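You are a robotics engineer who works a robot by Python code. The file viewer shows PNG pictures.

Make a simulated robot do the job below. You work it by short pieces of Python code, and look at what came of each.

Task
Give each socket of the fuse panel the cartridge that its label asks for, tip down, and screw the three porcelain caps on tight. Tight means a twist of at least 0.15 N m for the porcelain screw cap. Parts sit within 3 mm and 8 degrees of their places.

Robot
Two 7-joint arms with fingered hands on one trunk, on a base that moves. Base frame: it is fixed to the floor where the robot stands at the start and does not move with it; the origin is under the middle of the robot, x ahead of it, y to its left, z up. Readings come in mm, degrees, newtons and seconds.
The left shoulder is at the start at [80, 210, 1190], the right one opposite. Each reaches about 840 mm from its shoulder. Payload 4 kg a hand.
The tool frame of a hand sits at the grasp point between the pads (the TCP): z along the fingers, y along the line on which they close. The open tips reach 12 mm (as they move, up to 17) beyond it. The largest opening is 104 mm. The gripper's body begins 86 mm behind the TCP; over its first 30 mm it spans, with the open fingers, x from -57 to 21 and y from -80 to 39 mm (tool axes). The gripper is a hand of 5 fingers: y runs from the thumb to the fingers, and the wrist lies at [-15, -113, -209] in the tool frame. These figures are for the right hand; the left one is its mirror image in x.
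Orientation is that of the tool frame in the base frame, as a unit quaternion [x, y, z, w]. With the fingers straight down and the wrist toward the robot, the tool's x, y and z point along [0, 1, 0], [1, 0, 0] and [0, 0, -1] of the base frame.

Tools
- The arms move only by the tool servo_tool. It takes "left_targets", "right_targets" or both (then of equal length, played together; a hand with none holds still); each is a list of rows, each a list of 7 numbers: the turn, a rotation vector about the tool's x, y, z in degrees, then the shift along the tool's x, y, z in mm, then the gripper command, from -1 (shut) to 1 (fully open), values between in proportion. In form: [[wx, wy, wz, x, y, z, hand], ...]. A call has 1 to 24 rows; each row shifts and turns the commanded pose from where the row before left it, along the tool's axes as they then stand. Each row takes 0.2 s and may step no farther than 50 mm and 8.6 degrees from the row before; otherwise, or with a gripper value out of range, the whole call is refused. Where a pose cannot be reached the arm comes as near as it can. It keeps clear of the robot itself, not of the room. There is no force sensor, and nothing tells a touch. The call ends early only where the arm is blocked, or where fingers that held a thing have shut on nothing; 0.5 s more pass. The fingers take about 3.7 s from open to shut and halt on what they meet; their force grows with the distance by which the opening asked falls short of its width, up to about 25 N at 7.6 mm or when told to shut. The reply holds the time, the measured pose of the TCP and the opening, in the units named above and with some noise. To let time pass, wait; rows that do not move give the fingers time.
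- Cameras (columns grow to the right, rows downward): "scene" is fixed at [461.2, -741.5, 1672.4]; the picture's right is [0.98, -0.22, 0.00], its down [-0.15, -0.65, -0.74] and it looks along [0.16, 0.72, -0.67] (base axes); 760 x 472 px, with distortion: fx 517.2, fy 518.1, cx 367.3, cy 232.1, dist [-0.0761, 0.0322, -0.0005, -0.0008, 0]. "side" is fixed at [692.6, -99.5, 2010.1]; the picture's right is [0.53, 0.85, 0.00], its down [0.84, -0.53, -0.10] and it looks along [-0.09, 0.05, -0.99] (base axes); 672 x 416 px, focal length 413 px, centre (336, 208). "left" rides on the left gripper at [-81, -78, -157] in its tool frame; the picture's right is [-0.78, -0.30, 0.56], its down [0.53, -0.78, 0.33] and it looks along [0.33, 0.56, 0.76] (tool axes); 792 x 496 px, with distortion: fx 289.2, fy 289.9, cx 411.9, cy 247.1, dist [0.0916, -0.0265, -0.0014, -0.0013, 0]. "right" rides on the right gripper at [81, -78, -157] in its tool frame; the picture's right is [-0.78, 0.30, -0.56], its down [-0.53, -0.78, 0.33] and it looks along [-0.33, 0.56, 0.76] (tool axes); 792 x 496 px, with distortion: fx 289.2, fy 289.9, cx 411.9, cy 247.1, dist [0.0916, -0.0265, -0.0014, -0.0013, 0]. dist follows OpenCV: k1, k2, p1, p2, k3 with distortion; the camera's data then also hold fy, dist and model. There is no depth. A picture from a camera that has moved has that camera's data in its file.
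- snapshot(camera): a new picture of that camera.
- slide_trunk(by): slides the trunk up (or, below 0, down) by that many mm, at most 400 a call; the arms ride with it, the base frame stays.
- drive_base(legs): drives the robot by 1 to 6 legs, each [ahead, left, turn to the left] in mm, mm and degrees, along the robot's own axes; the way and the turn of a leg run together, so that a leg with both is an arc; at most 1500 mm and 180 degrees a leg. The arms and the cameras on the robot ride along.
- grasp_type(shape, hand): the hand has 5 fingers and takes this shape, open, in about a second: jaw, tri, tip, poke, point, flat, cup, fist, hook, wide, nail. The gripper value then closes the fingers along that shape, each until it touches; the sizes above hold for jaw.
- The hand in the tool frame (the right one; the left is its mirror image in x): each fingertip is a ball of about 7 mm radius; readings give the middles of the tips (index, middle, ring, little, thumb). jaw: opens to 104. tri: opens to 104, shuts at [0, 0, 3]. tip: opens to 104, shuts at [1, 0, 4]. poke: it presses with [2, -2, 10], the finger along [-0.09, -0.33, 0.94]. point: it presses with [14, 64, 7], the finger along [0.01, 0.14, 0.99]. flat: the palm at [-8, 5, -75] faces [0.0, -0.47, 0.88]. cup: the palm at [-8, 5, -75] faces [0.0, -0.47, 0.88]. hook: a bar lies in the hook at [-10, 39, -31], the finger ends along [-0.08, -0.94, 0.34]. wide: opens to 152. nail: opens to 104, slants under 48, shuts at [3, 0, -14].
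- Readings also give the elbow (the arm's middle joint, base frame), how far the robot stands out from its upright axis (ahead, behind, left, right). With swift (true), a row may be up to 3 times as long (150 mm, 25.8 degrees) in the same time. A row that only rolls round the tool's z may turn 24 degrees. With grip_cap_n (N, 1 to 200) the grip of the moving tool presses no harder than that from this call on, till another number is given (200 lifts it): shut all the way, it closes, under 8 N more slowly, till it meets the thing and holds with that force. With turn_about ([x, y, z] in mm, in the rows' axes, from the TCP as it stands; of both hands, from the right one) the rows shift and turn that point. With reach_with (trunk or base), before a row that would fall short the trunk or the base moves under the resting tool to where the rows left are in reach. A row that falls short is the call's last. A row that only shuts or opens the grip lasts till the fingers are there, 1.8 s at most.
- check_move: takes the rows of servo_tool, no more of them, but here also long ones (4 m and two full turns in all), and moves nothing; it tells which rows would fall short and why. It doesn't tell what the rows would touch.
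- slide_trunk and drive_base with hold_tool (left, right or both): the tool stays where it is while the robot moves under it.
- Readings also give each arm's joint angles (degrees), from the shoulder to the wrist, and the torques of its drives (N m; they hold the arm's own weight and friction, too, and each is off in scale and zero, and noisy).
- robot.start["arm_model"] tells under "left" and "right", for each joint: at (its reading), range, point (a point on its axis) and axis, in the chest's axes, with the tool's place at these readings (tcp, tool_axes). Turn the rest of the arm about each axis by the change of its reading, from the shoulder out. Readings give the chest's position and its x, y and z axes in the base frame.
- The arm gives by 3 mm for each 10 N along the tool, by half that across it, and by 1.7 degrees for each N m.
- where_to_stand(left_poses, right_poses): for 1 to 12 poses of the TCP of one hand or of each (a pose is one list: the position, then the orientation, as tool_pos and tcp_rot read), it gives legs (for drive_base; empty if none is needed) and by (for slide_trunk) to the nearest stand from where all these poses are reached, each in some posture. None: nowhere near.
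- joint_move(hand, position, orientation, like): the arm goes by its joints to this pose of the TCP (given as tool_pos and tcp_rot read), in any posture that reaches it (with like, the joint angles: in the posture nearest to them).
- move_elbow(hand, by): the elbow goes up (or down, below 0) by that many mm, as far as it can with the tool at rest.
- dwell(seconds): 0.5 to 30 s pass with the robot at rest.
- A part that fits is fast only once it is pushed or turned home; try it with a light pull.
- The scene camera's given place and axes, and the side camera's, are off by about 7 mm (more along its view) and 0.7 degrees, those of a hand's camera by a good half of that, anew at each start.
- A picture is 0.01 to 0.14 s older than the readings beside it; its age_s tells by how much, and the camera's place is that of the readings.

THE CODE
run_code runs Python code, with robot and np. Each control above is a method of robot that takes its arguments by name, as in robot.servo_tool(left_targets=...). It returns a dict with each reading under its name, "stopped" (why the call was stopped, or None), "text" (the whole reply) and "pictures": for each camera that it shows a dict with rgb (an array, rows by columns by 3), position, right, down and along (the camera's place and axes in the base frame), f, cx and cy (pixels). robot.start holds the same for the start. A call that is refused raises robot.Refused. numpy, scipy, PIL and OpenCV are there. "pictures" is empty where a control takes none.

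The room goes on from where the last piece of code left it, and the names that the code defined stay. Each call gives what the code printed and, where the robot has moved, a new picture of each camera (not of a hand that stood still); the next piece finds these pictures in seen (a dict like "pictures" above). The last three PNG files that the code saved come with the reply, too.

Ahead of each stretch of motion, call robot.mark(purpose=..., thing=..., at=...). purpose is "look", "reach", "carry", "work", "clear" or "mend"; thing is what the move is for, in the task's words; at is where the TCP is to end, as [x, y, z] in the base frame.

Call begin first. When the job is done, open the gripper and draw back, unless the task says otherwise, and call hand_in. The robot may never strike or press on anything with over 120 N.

Request:
begin()

```text
The code runs in /workdir/runs/start0.
time: 0.0
left_tool_pos: [446.2, 308.1, 1151.5]
left_tcp_rot: [0.707, 0.707, -0.001, 0.0]
left_opening: 103.8
left_shape: jaw
left_fingertips: [[-5.6, 57.8, 2.9], [11.5, 59.0, 3.8], [27.8, 59.2, -0.1], [42.9, 56.6, -19.4], [0.2, -58.0, 1.9]]
left_joint angles: [57.2, 78.4, -34.8, 107.1, 65.9, -115.3, 26.7]
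left_joint torques: [0.38, 9.56, 2.88, -0.39, -0.29, 0.68, 0.06]
left_elbow: [227.6, 457.7, 1114.0]
right_tool_pos: [378.0, -431.4, 1181.3]
right_tcp_rot: [0.706, 0.708, 0.0, 0.0]
right_opening: 104.0
right_shape: jaw
right_fingertips: [[5.7, 57.9, 2.7], [-10.8, 59.1, 4.4], [-28.6, 59.4, -0.4], [-43.0, 57.3, -19.2], [-0.6, -59.2, 1.6]]
right_joint angles: [87.8, 87.6, -39.1, 98.9, 88.9, -104.1, 8.7]
right_joint torques: [-0.53, 11.22, 4.24, -0.78, -0.18, 1.0, 0.1]
right_elbow: [77.7, -507.8, 1164.8]
trunk travel left (down, up): [-565.0, 275.0]
robot x, y, heading: [3.0, -0.8, -0.0]
stands out: [522.0, 270.0, 535.0, 564.0]
chest position: [2.3, 0.3, 1190.4]
chest axes: [[1.0, 0.0, -0.0019], [0.0, 1.0, 0.0003], [0.0019, -0.0003, 1.0]]
at 0 s; pictures: scene, right, left, side
```

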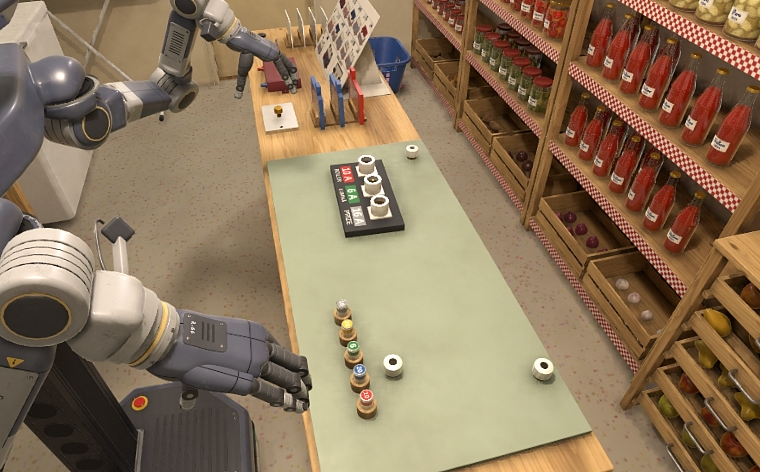

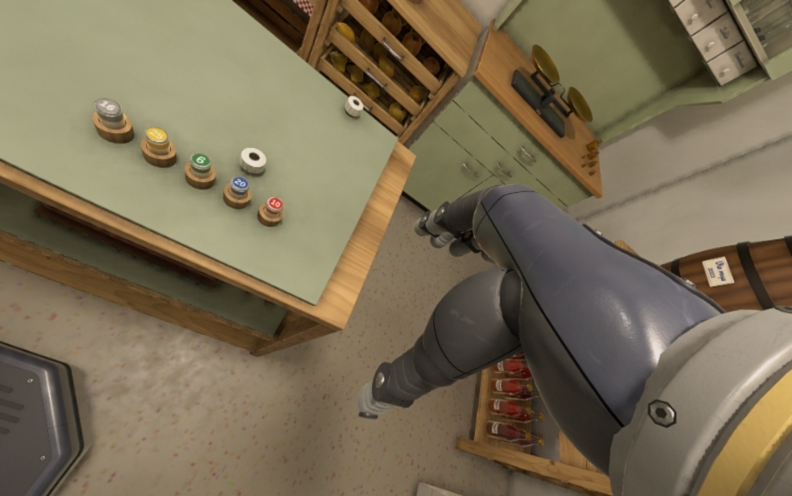

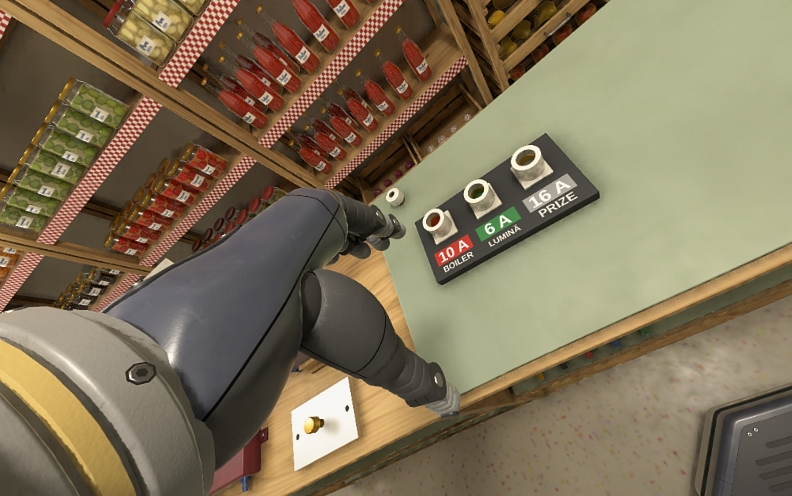

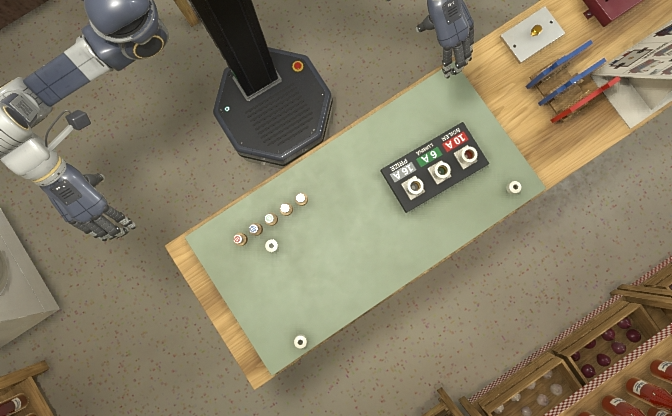

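```python
import numpy as np, cv2, os
from PIL import Image
s=robot.start
print(s.keys())
for k,v in s['pictures'].items():
    print(k,{a:(b if a!='rgb' else b.shape) for a,b in v.items()})
print(s['arm_model'])
def crop(p,box,sc,name):
    im=Image.fromarray(p['rgb']).crop(box)
    im=im.resize((im.width*sc,im.height*sc),Image.BICUBIC); im.save(name)
P=s['pictures']
crop(P['scene'],(300,280,440,430),6,'a.png')
crop(P['right'],(80,80,320,240),5,'b.png')
crop(P['left'],(370,120,610,300),5,'c.png')
print([m for m in dir(robot) if not m.startswith('_')])
```

```text
dict_keys(['stopped', 'text', 'time', 'left_tool_pos', 'left_tcp_rot', 'left_opening', 'left_shape', 'left_fingertips', 'left_joint angles', 'left_joint torques', 'left_elbow', 'right_tool_pos', 'right_tcp_rot', 'right_opening', 'right_shape', 'right_fingertips', 'right_joint angles', 'right_joint torques', 'right_elbow', 'trunk travel left (down, up)', 'robot x, y, heading', 'stands out', 'chest position', 'chest axes', 'pictures', 'arm_model'])
scene {'position': array([ 461.2, -741.5, 1672.4]), 'right': array([ 0.9757, -0.2193,  0.    ]), 'down': array([-0.1468, -0.6533, -0.7427]), 'along': array([ 0.1629,  0.7247, -0.6696]), 'f': 517.2, 'cx': 367.3, 'cy': 232.1, 'fy': 518.1, 'dist': array([-0.0761,  0.0322, -0.0005, -0.0008,  0.    ]), 'model': 'radial', 'age_s': 0.118, 'rgb': (472, 760, 3)}
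right {'position': array([ 299.4, -350.4, 1338.9]), 'right': array([ 0.2972, -0.7767,  0.5553]), 'down': array([-0.7772, -0.5346, -0.3318]), 'along': array([ 0.5546, -0.333 , -0.7626]), 'f': 289.2, 'cx': 411.9, 'cy': 247.1, 'fy': 289.9, 'dist': array([ 0.0916, -0.0265, -0.0014, -0.0013,  0.    ]), 'model': 'radial', 'age_s': 0.126, 'rgb': (496, 792, 3)}
left {'position': array([ 367.1,  227. , 1308.8]), 'right': array([-0.2968, -0.7753, -0.5575]), 'down': array([-0.7779,  0.535 , -0.3298]), 'along': array([ 0.5539,  0.3358, -0.7618]), 'f': 289.2, 'cx': 411.9, 'cy': 247.1, 'fy': 289.9, 'dist': array([ 0.0916, -0.0265, -0.0014, -0.0013,  0.    ]), 'model': 'radial', 'age_s': 0.13, 'rgb': (496, 792, 3)}
side {'position': array([ 692.6,  -99.5, 2010.1]), 'right': array([0.5307, 0.8476, 0.    ]), 'down': array([ 0.8433, -0.528 , -0.1002]), 'along': array([-0.085 ,  0.0532, -0.995 ]), 'f': 413.3, 'cx': 336.0, 'cy': 208.0, 'age_s': 0.107, 'rgb': (416, 672, 3)}
{'left': {'at': [57.23, 78.42, -34.83, 107.11, 65.86, -115.28, 26.66], 'range': [[-107.0, 107.0], [-66.0, 124.0], [-147.0, 147.0], [2.0, 147.0], [-164.0, 164.0], [-115.0, 115.0], [-172.0, 172.0]], 'point': [[77.6, 210.4, 70.2], [77.7, 210.4, 0.2], [125.5, 284.5, -17.8], [225.6, 460.9, -75.9], [249.2, 407.3, 2.7], [328.1, 324.6, 171.7], [370.4, 324.6, 115.9]], 'axis': [[-0.0019, 0.0003, 1.0], [0.8408, -0.5413, 0.0018], [-0.5307, -0.8236, 0.2], [0.6292, -0.5409, -0.5582], [-0.3867, 0.4051, -0.8285], [-0.358, -0.8938, -0.27], [-0.6034, 0.0007, 0.7975]], 'slides': [False, False, False, False, False, False, False], 'tcp': [442.0, 309.4, -37.3], 'tool_axes': [[0.0001, 1.0, -0.0008], [1.0, -0.0001, 0.0019], [0.0019, -0.0008, -1.0]]}, 'right': {'at': [87.76, 87.6, -39.13, 98.9, 88.87, -104.12, 8.73], 'range': [[-107.0, 107.0], [-66.0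, 124.0], [-147.0, 147.0], [2.0, 147.0], [-164.0, 164.0], [-115.0, 115.0], [-172.0, 172.0]], 'point': [[77.6, -209.6, 70.3], [77.7, -209.6, 0.3], [81.3, -299.5, -3.4], [76.9, -509.0, -27.6], [133.3, -475.1, 45.0], [259.2, -445.1, 202.8], [301.4, -445.1, 147.0]], 'axis': [[0.0019, -0.0003, -1.0], [-0.9992, -0.039, -0.0019], [0.0391, -0.9984, -0.0414], [-0.7753, -0.0564, 0.6291], [0.6168, 0.1471, 0.7733], [0.1208, -0.9884, 0.0917], [0.6038, -0.0001, -0.7971]], 'slides': [False, False, False, False, False, False, False], 'tcp': [373.2, -430.1, -6.2], 'tool_axes': [[0.0001, 1.0, 0.0], [1.0, -0.0001, 0.0025], [0.0025, 0.0, -1.0]]}}
['Refused', 'start']
at 0 s; pictures: a.png, b.png, c.png
```

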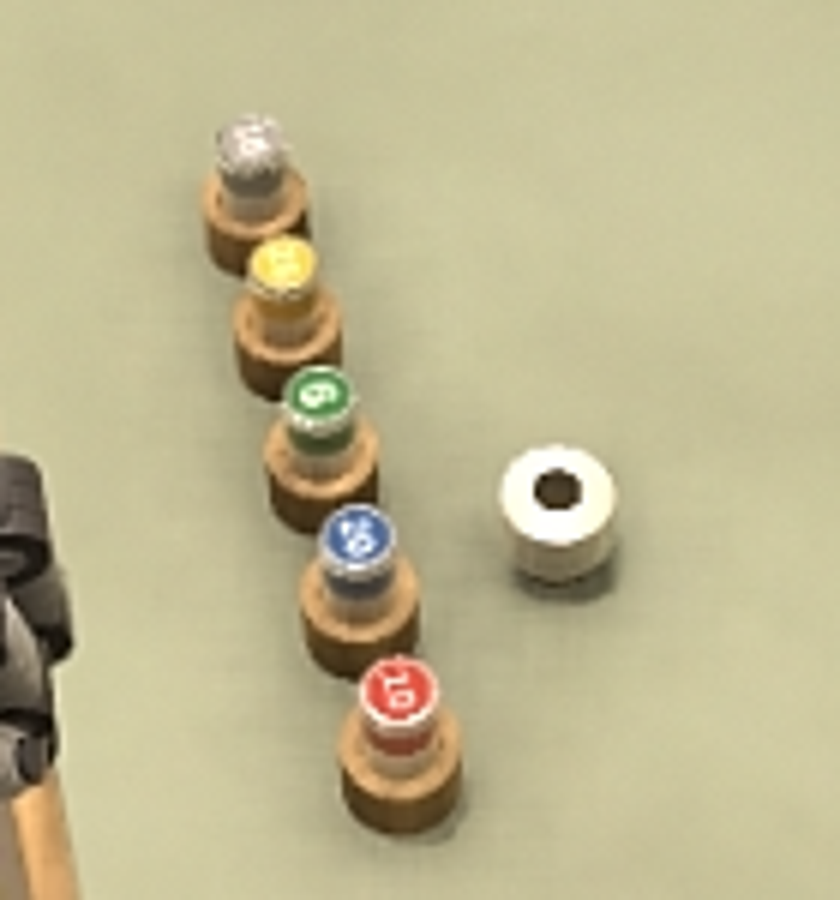

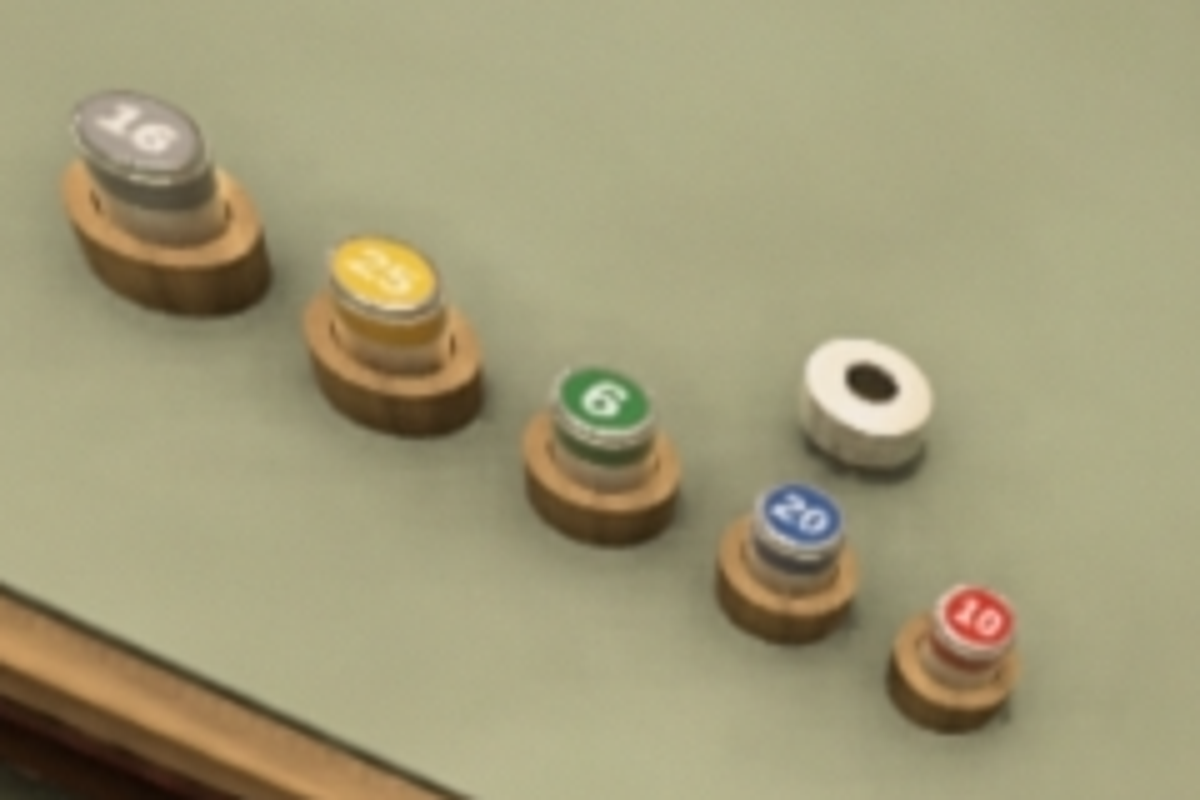

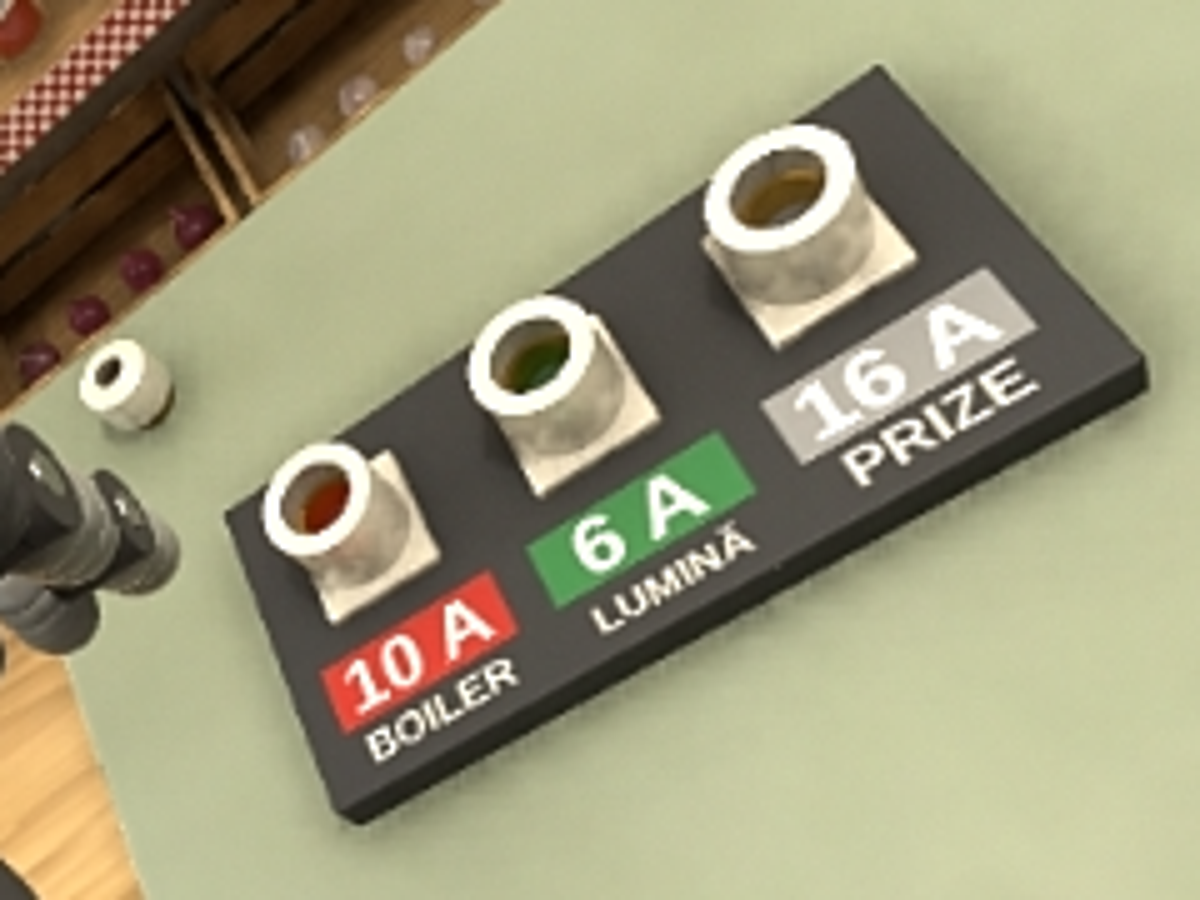

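```python
def snap(cam,n=4):
    acc=[];
    for i in range(n):
        r=robot.snapshot(camera=cam); p=r['pictures'][cam]; acc.append(p)
    q=dict(acc[0]); q['rgb']=np.mean([a['rgb'].astype(float) for a in acc],0).round().astype(np.uint8)
    for k in ['position','right','down','along']:
        q[k]=np.mean([a[k] for a in acc],0)
    q['r']={k:v for k,v in r.items() if k!='pictures'}
    return q
S0={c:snap(c,6) for c in ['scene','side','left','right']}
print(S0['left']['r'])
def gridcrop(p,box,sc,name=None,step=10,pts=None):
    from PIL import ImageDraw
    im=Image.fromarray(p['rgb']).crop(box)
    im=im.resize((im.width*sc,im.height*sc),Image.BICUBIC)
    d=ImageDraw.Draw(im)
    for x in range((box[0]//step+1)*step,box[2],step):
        X=(x-box[0]+.5)*sc; d.line([(X,0),(X,8)],fill=(255,0,255)); d.text((X+2,8),str(x),fill=(255,0,255))
    for y in range((box[1]//step+1)*step,box[3],step):
        Y=(y-box[1]+.5)*sc; d.line([(0,Y),(8,Y)],fill=(255,0,255)); d.text((10,Y-4),str(y),fill=(255,0,255))
    if pts is not None:
        for u,v in pts:
            X=(u-box[0]+.5)*sc;Y=(v-box[1]+.5)*sc
            d.ellipse([X-1,Y-1,X+1,Y+1],fill=(0,255,255))
    if name: im.save(name)
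    return im
gridcrop(S0['side'],(220,180,330,270),10,'a.png')
gridcrop(S0['side'],(370,110,540,220),7,'b.png')
gridcrop(S0['scene'],(320,135,430,245),9,'c.png')
```

```text
{'stopped': None, 'text': 'taken', 'taken': ''}
at 0 s; pictures: a.png, b.png, c.png
```

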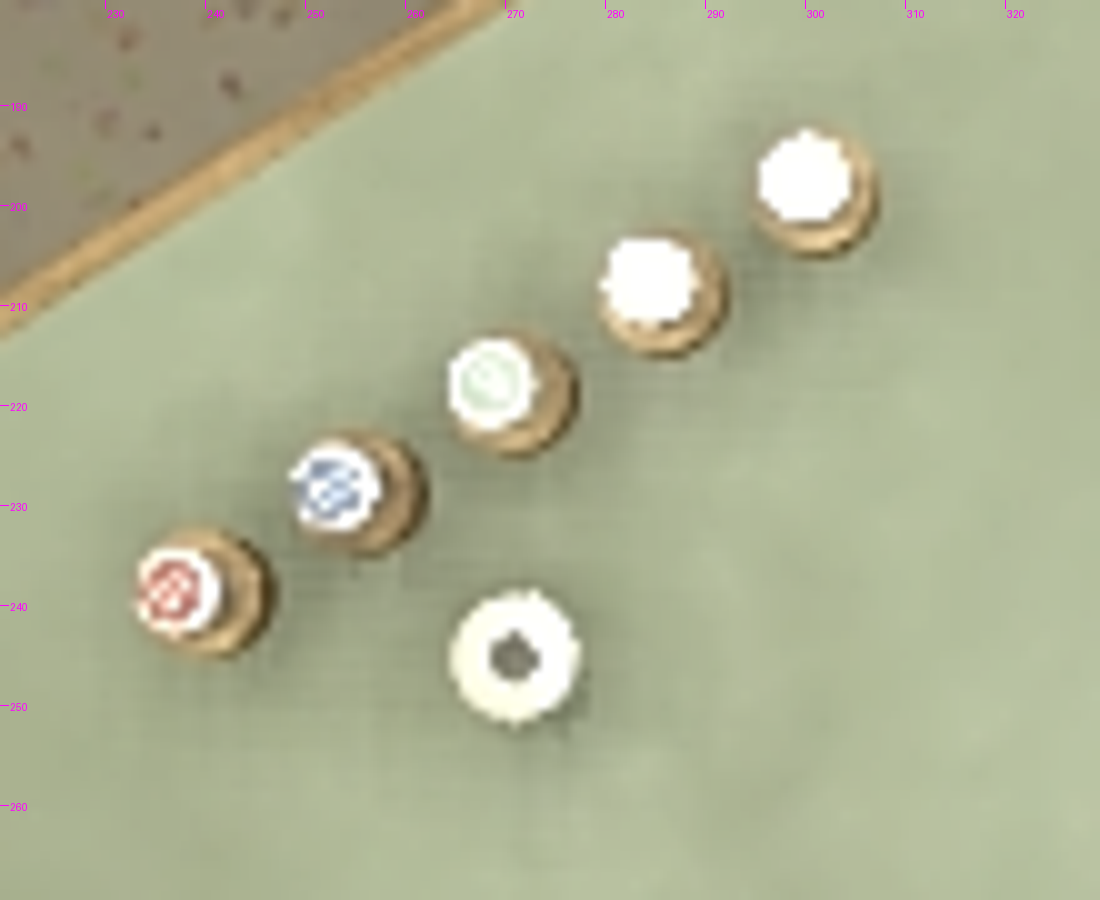

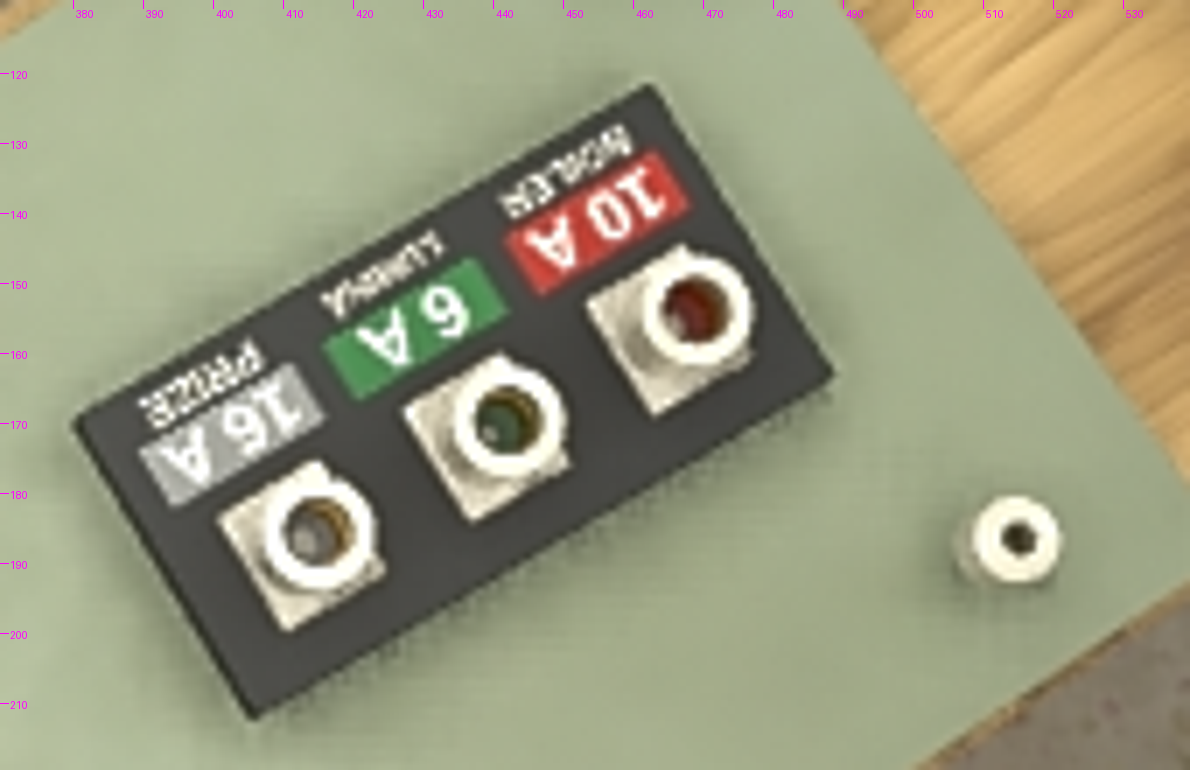

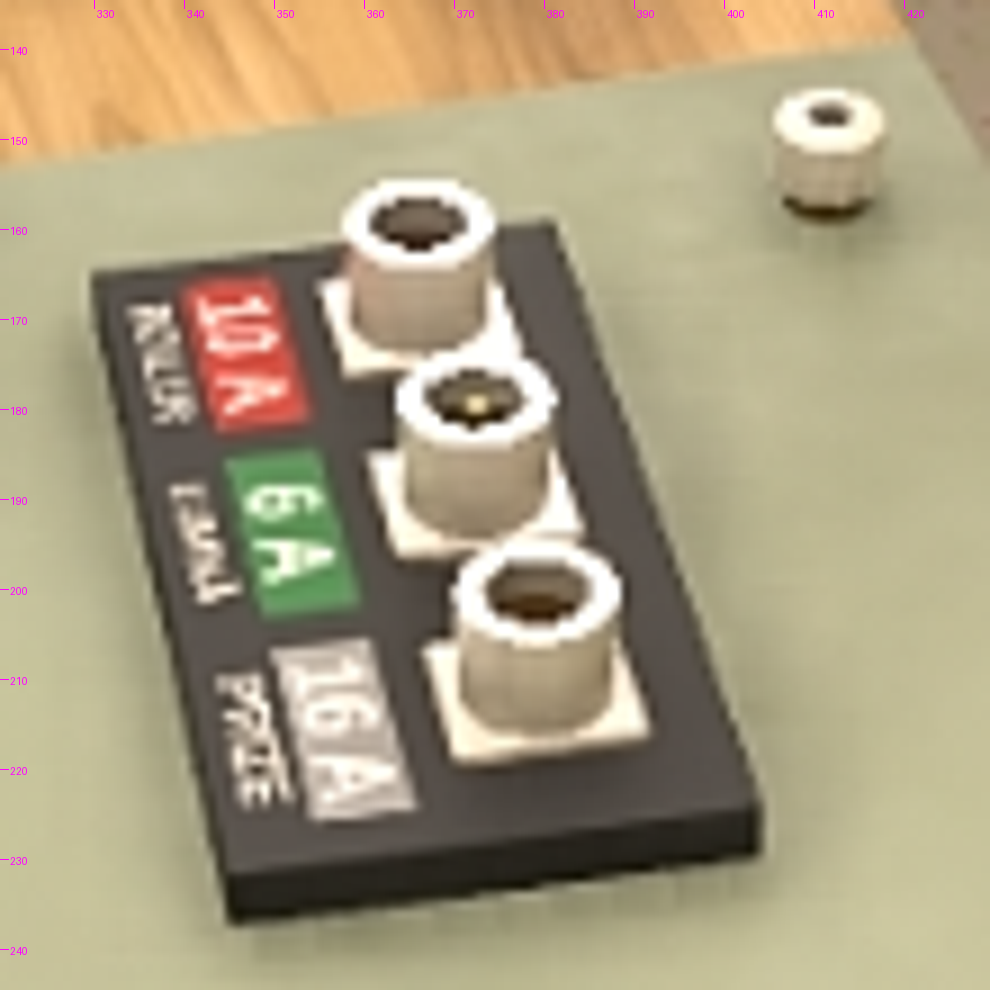

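```python
gridcrop(S0['scene'],(320,290,420,425),8,'a.png')
gridcrop(S0['right'],(85,85,295,235),6,'b.png')
gridcrop(S0['left'],(375,125,605,295),6,'c.png')
```

```text
at 0 s; pictures: a.png, b.png, c.png
```

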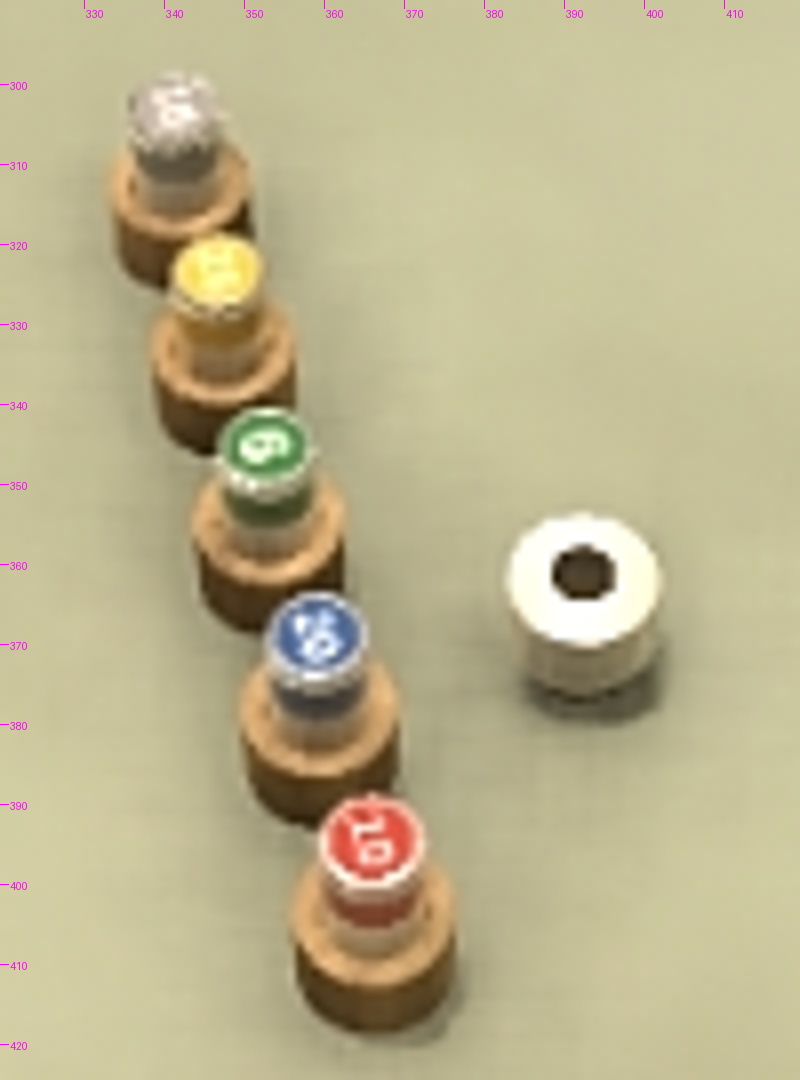

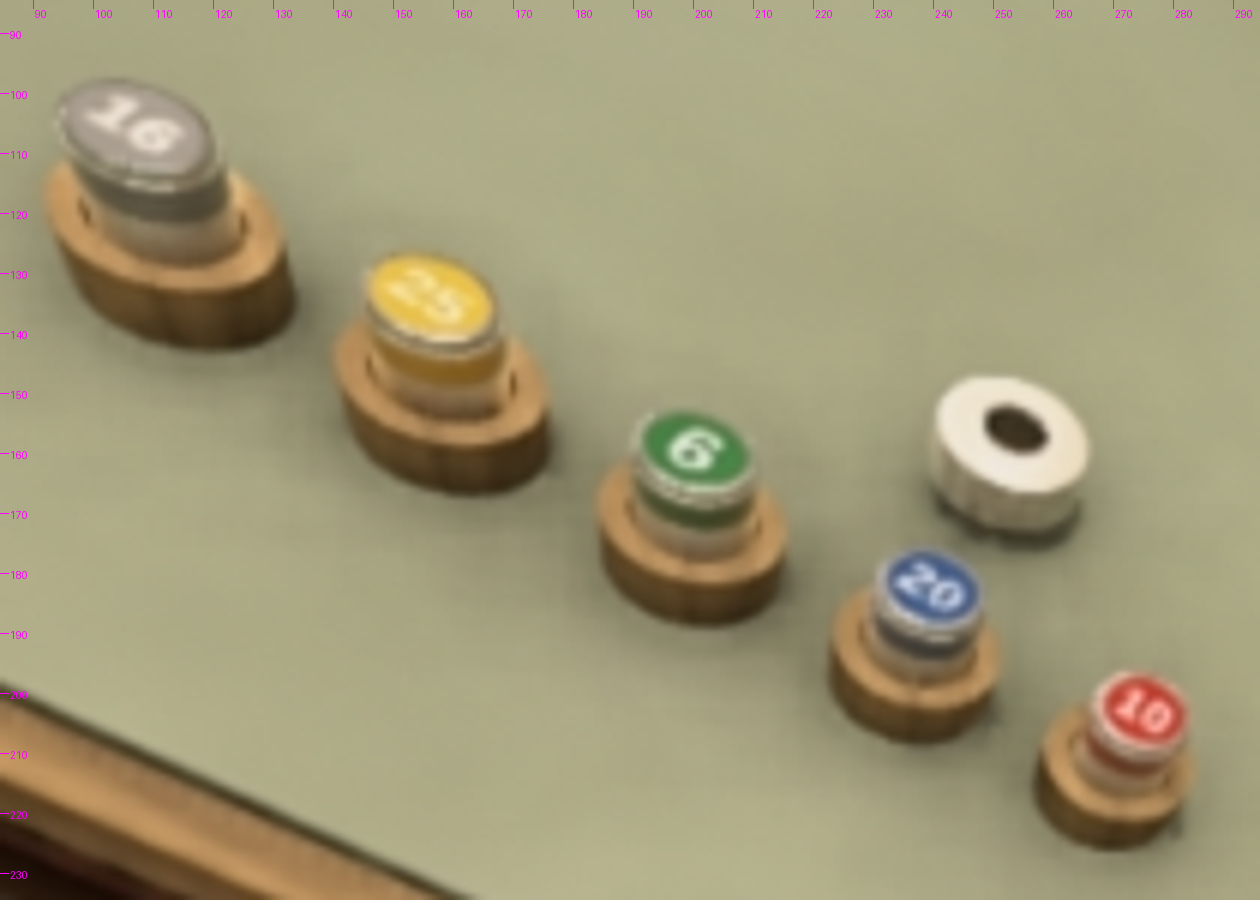

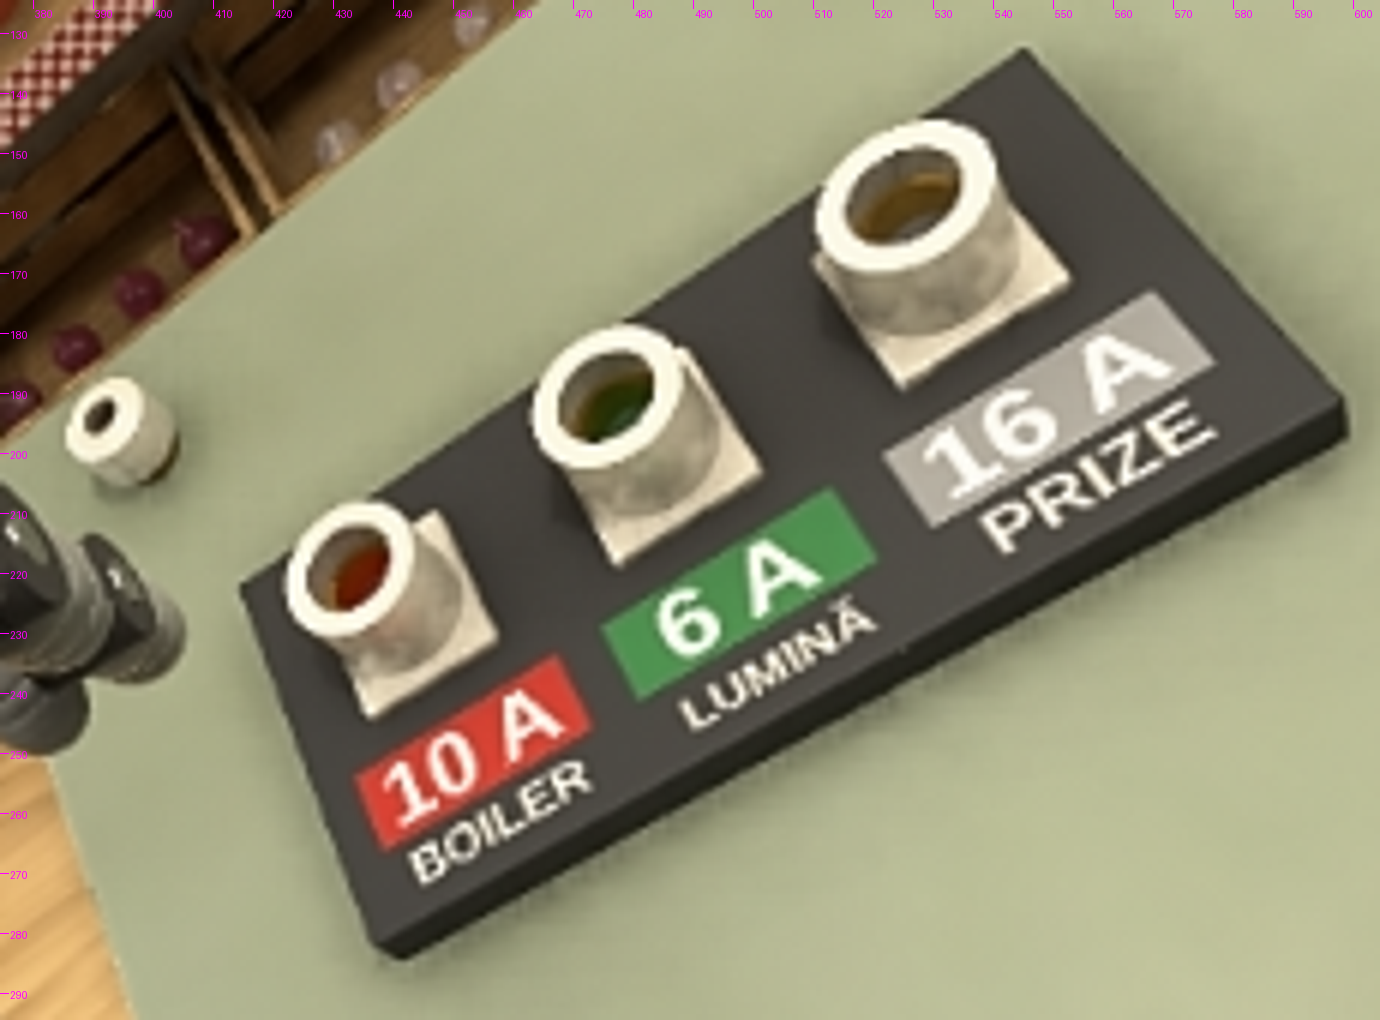

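```python
def mosaic(items,name,cols=3):
    ims=[gridcrop(*it) if not isinstance(it,Image.Image) else it for it in items]
    w=max(i.width for i in ims);h=max(i.height for i in ims)
    rows=(len(ims)+cols-1)//cols
    M=Image.new('RGB',(w*cols,h*rows))
    for k,i in enumerate(ims): M.paste(i,((k%cols)*w,(k//cols)*h))
    M.save(name)
def bx(u,v,r=20): return (int(u-r),int(v-r),int(u+r),int(v+r))
mosaic([(S0['scene'],bx(542,368),10),(S0['side'],bx(300,342),10),(S0['right'],bx(354,106),10),
(S0['scene'],bx(590,432),10),(S0['side'],bx(275,374),10),(S0['right'],bx(397,139),10)],'a.png')
mosaic([(S0['scene'],bx(268,162),10),(S0['side'],bx(455,66),10),(S0['left'],bx(445,395),10),
(S0['scene'],bx(420,140),10),(S0['side'],bx(542,187),10),(S0['left'],bx(372,205),10),
(S0['side'],bx(186,238),10),(S0['right'],bx(317,303),10),(S0['right'],bx(342,328),10)],'b.png')
```

```text
at 0 s; pictures: a.png, b.png
```

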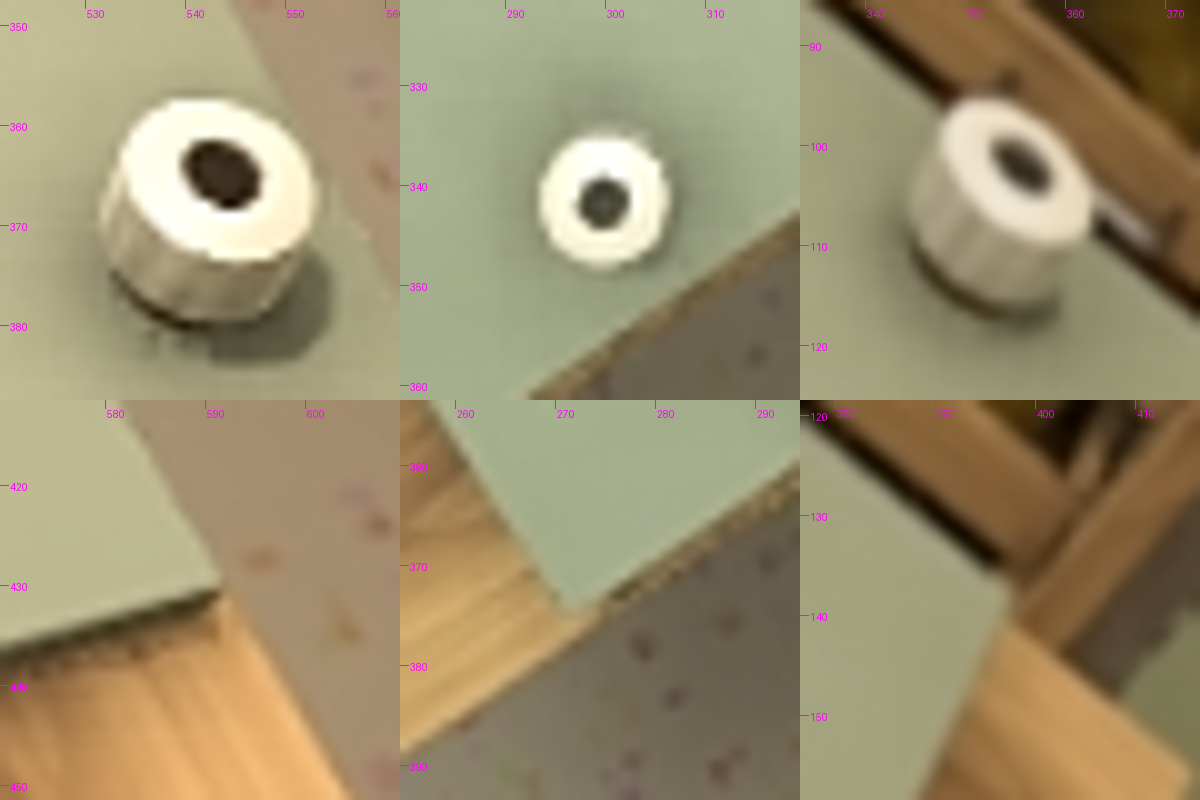

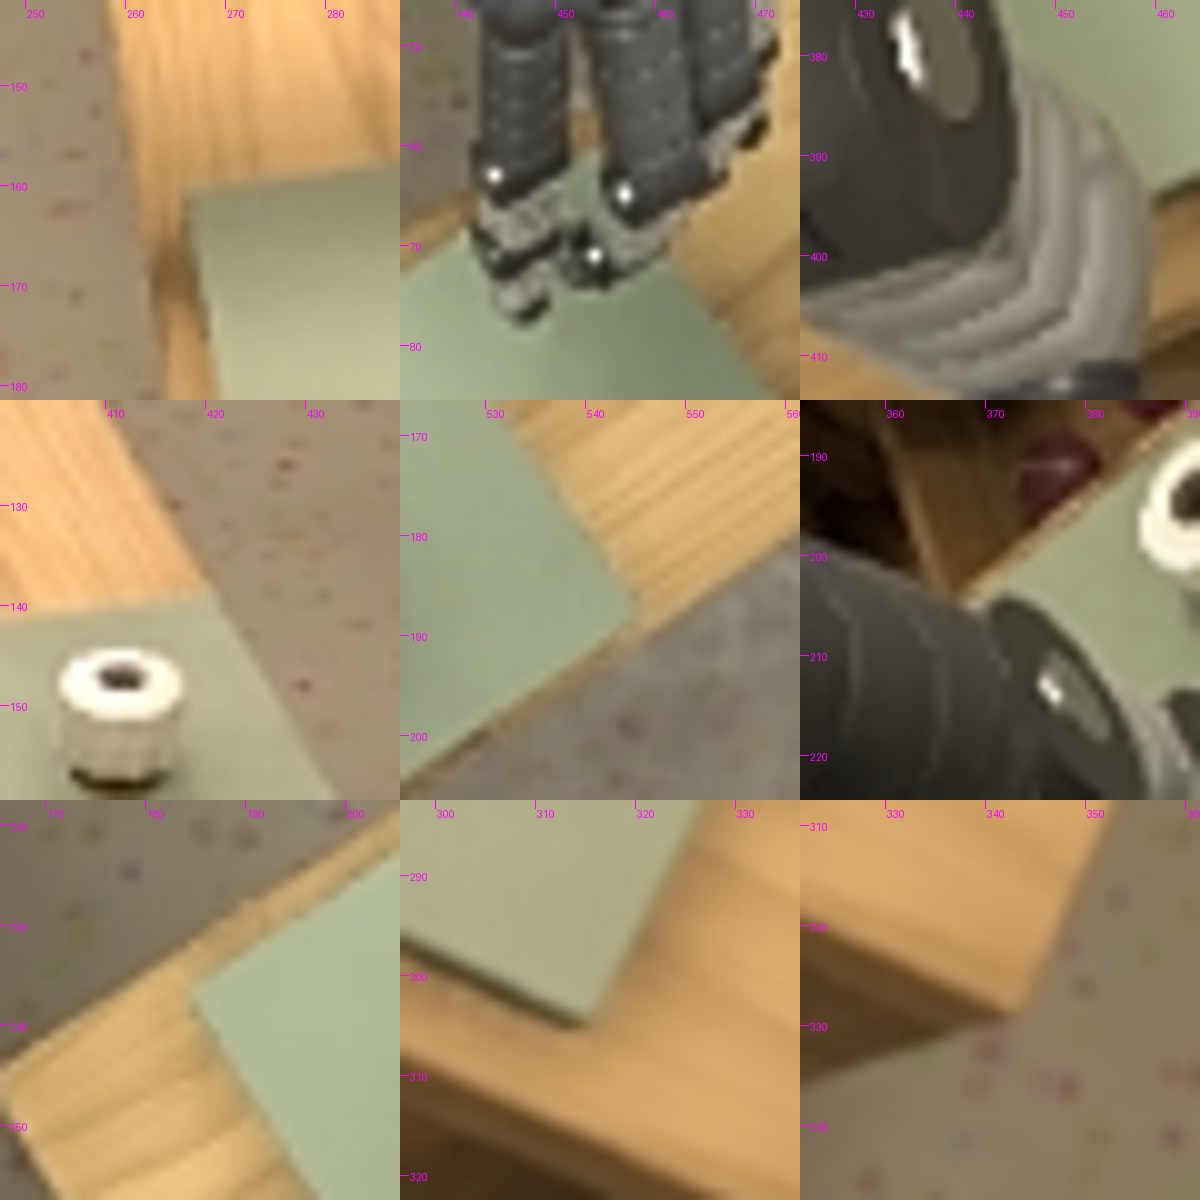

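```python
from scipy.spatial.transform import Rotation as Rot
from scipy.optimize import least_squares
def camR(p): 
    M=np.array([p['right'],p['down'],p['along']]).T
    U,_,Vt=np.linalg.svd(M); return U@Vt
CAL={c:np.zeros(6) for c in ['scene','side','left','right']}
def campose(p,cam,cal=None):
    d=(cal or CAL)[cam]; R=camR(p)
    return R@Rot.from_rotvec(np.radians(d[:3])).as_matrix(), np.array(p['position'])+R@d[3:]
def proj(p,cam,X,cal=None):
    R,t=campose(p,cam,cal); Y=(np.atleast_2d(X)-t)@R
    x=Y[:,0]/Y[:,2];y=Y[:,1]/Y[:,2]
    if 'dist' in p:
        k1,k2,p1,p2,k3=p['dist']; r2=x*x+y*y; g=1+k1*r2+k2*r2**2+k3*r2**3
        x,y=x*g+2*p1*x*y+p2*(r2+2*x*x), y*g+p1*(r2+2*y*y)+2*p2*x*y
    return np.c_[p['f']*x+p['cx'],p.get('fy',p['f'])*y+p['cy']]
def ray(p,cam,uv):
    K=np.array([[p['f'],0,p['cx']],[0,p.get('fy',p['f']),p['cy']],[0,0,1]])
    n=cv2.undistortPointsIter(np.array([[uv]],float),K,np.array(p.get('dist',np.zeros(5)),float),None,None,(3,50,1e-9))[0,0]
    R,t=campose(p,cam); d=R@np.r_[n,1]; return t,d/np.linalg.norm(d)
def onz(p,cam,uv,z):
    t,d=ray(p,cam,uv); return t+d*(z-t[2])/d[2]
OBS=[]
def add(p,cam,d,sig=0.4):
    for k,uv in d.items(): OBS.append((p,cam,k,np.array(uv,float),sig))
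add(S0['side'],'side',dict(f16=(300.5,197.7),f25=(285,208),f6=(269.2,218.3),f20=(253.6,228.6),f10=(237.8,239),cA=(271.5,245.6),s16=(415.7,186.3),s6=(442.9,170.1),s10=(469.7,154.3),cC=(515.4,187),pNR=(381.1,170.4),pNL=(462.9,121.9),pFL=(489.1,163.3),pFR=(406.6,212.6),cB=(300.4,342.3),mFR=(272.2,375.5),mFL=(546,187.5),mNR=(185,237.2)))
add(S0['scene'],'scene',dict(s10=(366.6,159.7),s6=(372.9,179.2),s16=(379.8,200.8),cC=(412.1,147.9),pNL=(330.1,165.1),pFL=(381.4,159.6),pFR=(404.7,224.1),pNR=(345.1,232.1),f16=(341.9,303.5),f25=(347.1,323.8),f6=(353.1,345.6),f20=(359.6,369.3),f10=(366.5,395),cA=(392.9,361.6),cB=(544.2,365.5),mFR=(592.2,430.8),mFL=(421.3,139.5)))
add(S0['right'],'right',dict(f16=(107.8,106.2),f25=(156.8,134),f6=(200.8,160),f20=(240.3,182.8),f10=(275.5,203.2),cA=(254.3,156.5),cB=(356.2,102.5),mFR=(398.2,138),mNR=(316,305)))
add(S0['left'],'left',dict(s10=(433.3,219.8),s6=(476.2,191),s16=(526,157.3),cC=(391.7,194.3),pFL=(414.8,222.8),pFR=(545.8,132.8),pNR=(598.7,191),pNL=(437,281.3)))
PT={}
def BA(show=True):
    names=sorted({o[2] for o in OBS}); cams=list(CAL)
    x0=np.r_[np.concatenate([CAL[c] for c in cams]),np.concatenate([PT.get(n,np.array([600.,0,950])) for n in names])]
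    def un(x): return {c:x[6*i:6*i+6] for i,c in enumerate(cams)},{n:x[24+3*i:27+3*i] for i,n in enumerate(names)}
    def res(x):
        cal,pt=un(x); r=[]
        for p,c,k,uv,sg in OBS: r+=list((proj(p,c,pt[k],cal)[0]-uv)/sg)
        for c in cams:
            f=1 if c in('scene','side') else .55
            r+=list(cal[c]/(np.array([.45,.45,.45,4,4,7])*f))
        for grp in (['f16','f25','f6','f20','f10'],['s10','s6','s16'],['cA','cB','cC'],['pNR','pNL','pFL','pFR'],['mFR','mFL','mNR']):
            z=np.array([pt[k][2] for k in grp]); r+=list((z-z.mean())/.2)
        return np.array(r)
    so=least_squares(res,x0,loss='soft_l1'); cal,pt=un(so.x); CAL.update(cal); PT.update(pt)
    sd=np.sqrt(np.diag(np.linalg.inv(so.jac.T@so.jac)))
    if show:
        for c in cams: print(c,cal[c].round(2))
        for i,n in enumerate(names): print(n,pt[n].round(1),sd[24+3*i:27+3*i].round(1))
        rr=so.fun[:2*len(OBS)].reshape(-1,2); print('rms',np.sqrt((rr**2).mean()))
        for o,e in zip(OBS,rr):
            if np.abs(e).max()>1.5: print(o[1],o[2],e.round(1))
np.set_printoptions(suppress=True,linewidth=160)
BA()
```

```text
scene [-0.13 -1.01 -0.14 -7.39  2.47  1.25]
side [-0.17  0.09 -0.12  0.02  0.33 -3.37]
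left [-0.02  0.28 -0.43 -0.39  0.15 -1.64]
right [-0.1   0.04  0.23  0.27 -0.94  4.29]
cA [ 596.2 -241.9  894.1] [3.4 2.3 4.6]
cB [ 853.3 -307.9  894.1] [4.7 2.7 4.6]
cC [811.8 407.7 894.1] [4.8 4.5 4.6]
f10 [ 535.5 -306.5  912.9] [3.2 2.3 4.4]
f16 [ 529.1 -107.5  912.9] [3.1 2.4 4.4]
f20 [ 533.9 -256.7  912.9] [3.2 2.3 4.4]
f25 [ 531.  -157.   912.9] [3.1 2.3 4.4]
f6 [ 532.3 -206.9  912.9] [3.1 2.2 4.4]
mFL [863.4 493.8 861.1] [5.3 5.4 5.1]
mFR [ 892.9 -424.3  861.1] [5.1 3.1 5.1]
mNR [ 445.5 -438.3  861.1] [3.3 2.9 5.1]
pFL [720.1 387.8 882.6] [4.3 4.3 4.6]
pFR [713.7 119.4 882.6] [4.  3.1 4.5]
pNL [583.4 391.1 882.7] [3.7 4.2 4.6]
pNR [576.1 122.6 882.6] [3.3 2.9 4.5]
s10 [670.4 340.2 920.7] [3.9 3.8 4.3]
s16 [666.3 169.1 920.7] [3.7 3.  4.3]
s6 [668.3 254.8 920.7] [3.8 3.4 4.3]
rms 0.4600758937300313
side pNR [-0.3 -1.6]
at 0 s; pictures: none, as the robot has not moved
```

```python
def circ(c,d,z=None,n=40):
    a=np.linspace(0,2*np.pi,n,endpoint=False)
    return np.c_[c[0]+d/2*np.cos(a),c[1]+d/2*np.sin(a),np.full(n,c[2] if z is None else z)]
def over(p,cam,X,r=25,sc=10,center=None):
    uv=proj(p,cam,X); c=uv.mean(0) if center is None else center
    return gridcrop(p,bx(c[0],c[1],r),sc,pts=uv-.5)
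def capm(c): return np.r_[circ(c,34,c[2]-1),circ(c,34,c[2]-21),circ(c,26,861)]
def fusem(c): return np.r_[circ(c,22),circ(c,36,861),circ(c,36,885)]
def sockm(c): return np.r_[circ(c,28),circ(c,42),circ(c,42,886)]
mosaic([over(S0['scene'],'scene',capm(PT['cB']),20),over(S0['right'],'right',capm(PT['cB']),20),over(S0['scene'],'scene',capm(PT['cC']),20),
over(S0['right'],'right',fusem(PT['f16']),25,8),over(S0['right'],'right',fusem(PT['f6']),20),over(S0['scene'],'scene',fusem(PT['f10']),20),
over(S0['left'],'left',sockm(PT['s16']),20),over(S0['scene'],'scene',sockm(PT['s16']),20),over(S0['right'],'right',capm(PT['cA']),20)],'a.png')
```

```text
at 0 s; pictures: a.png
```

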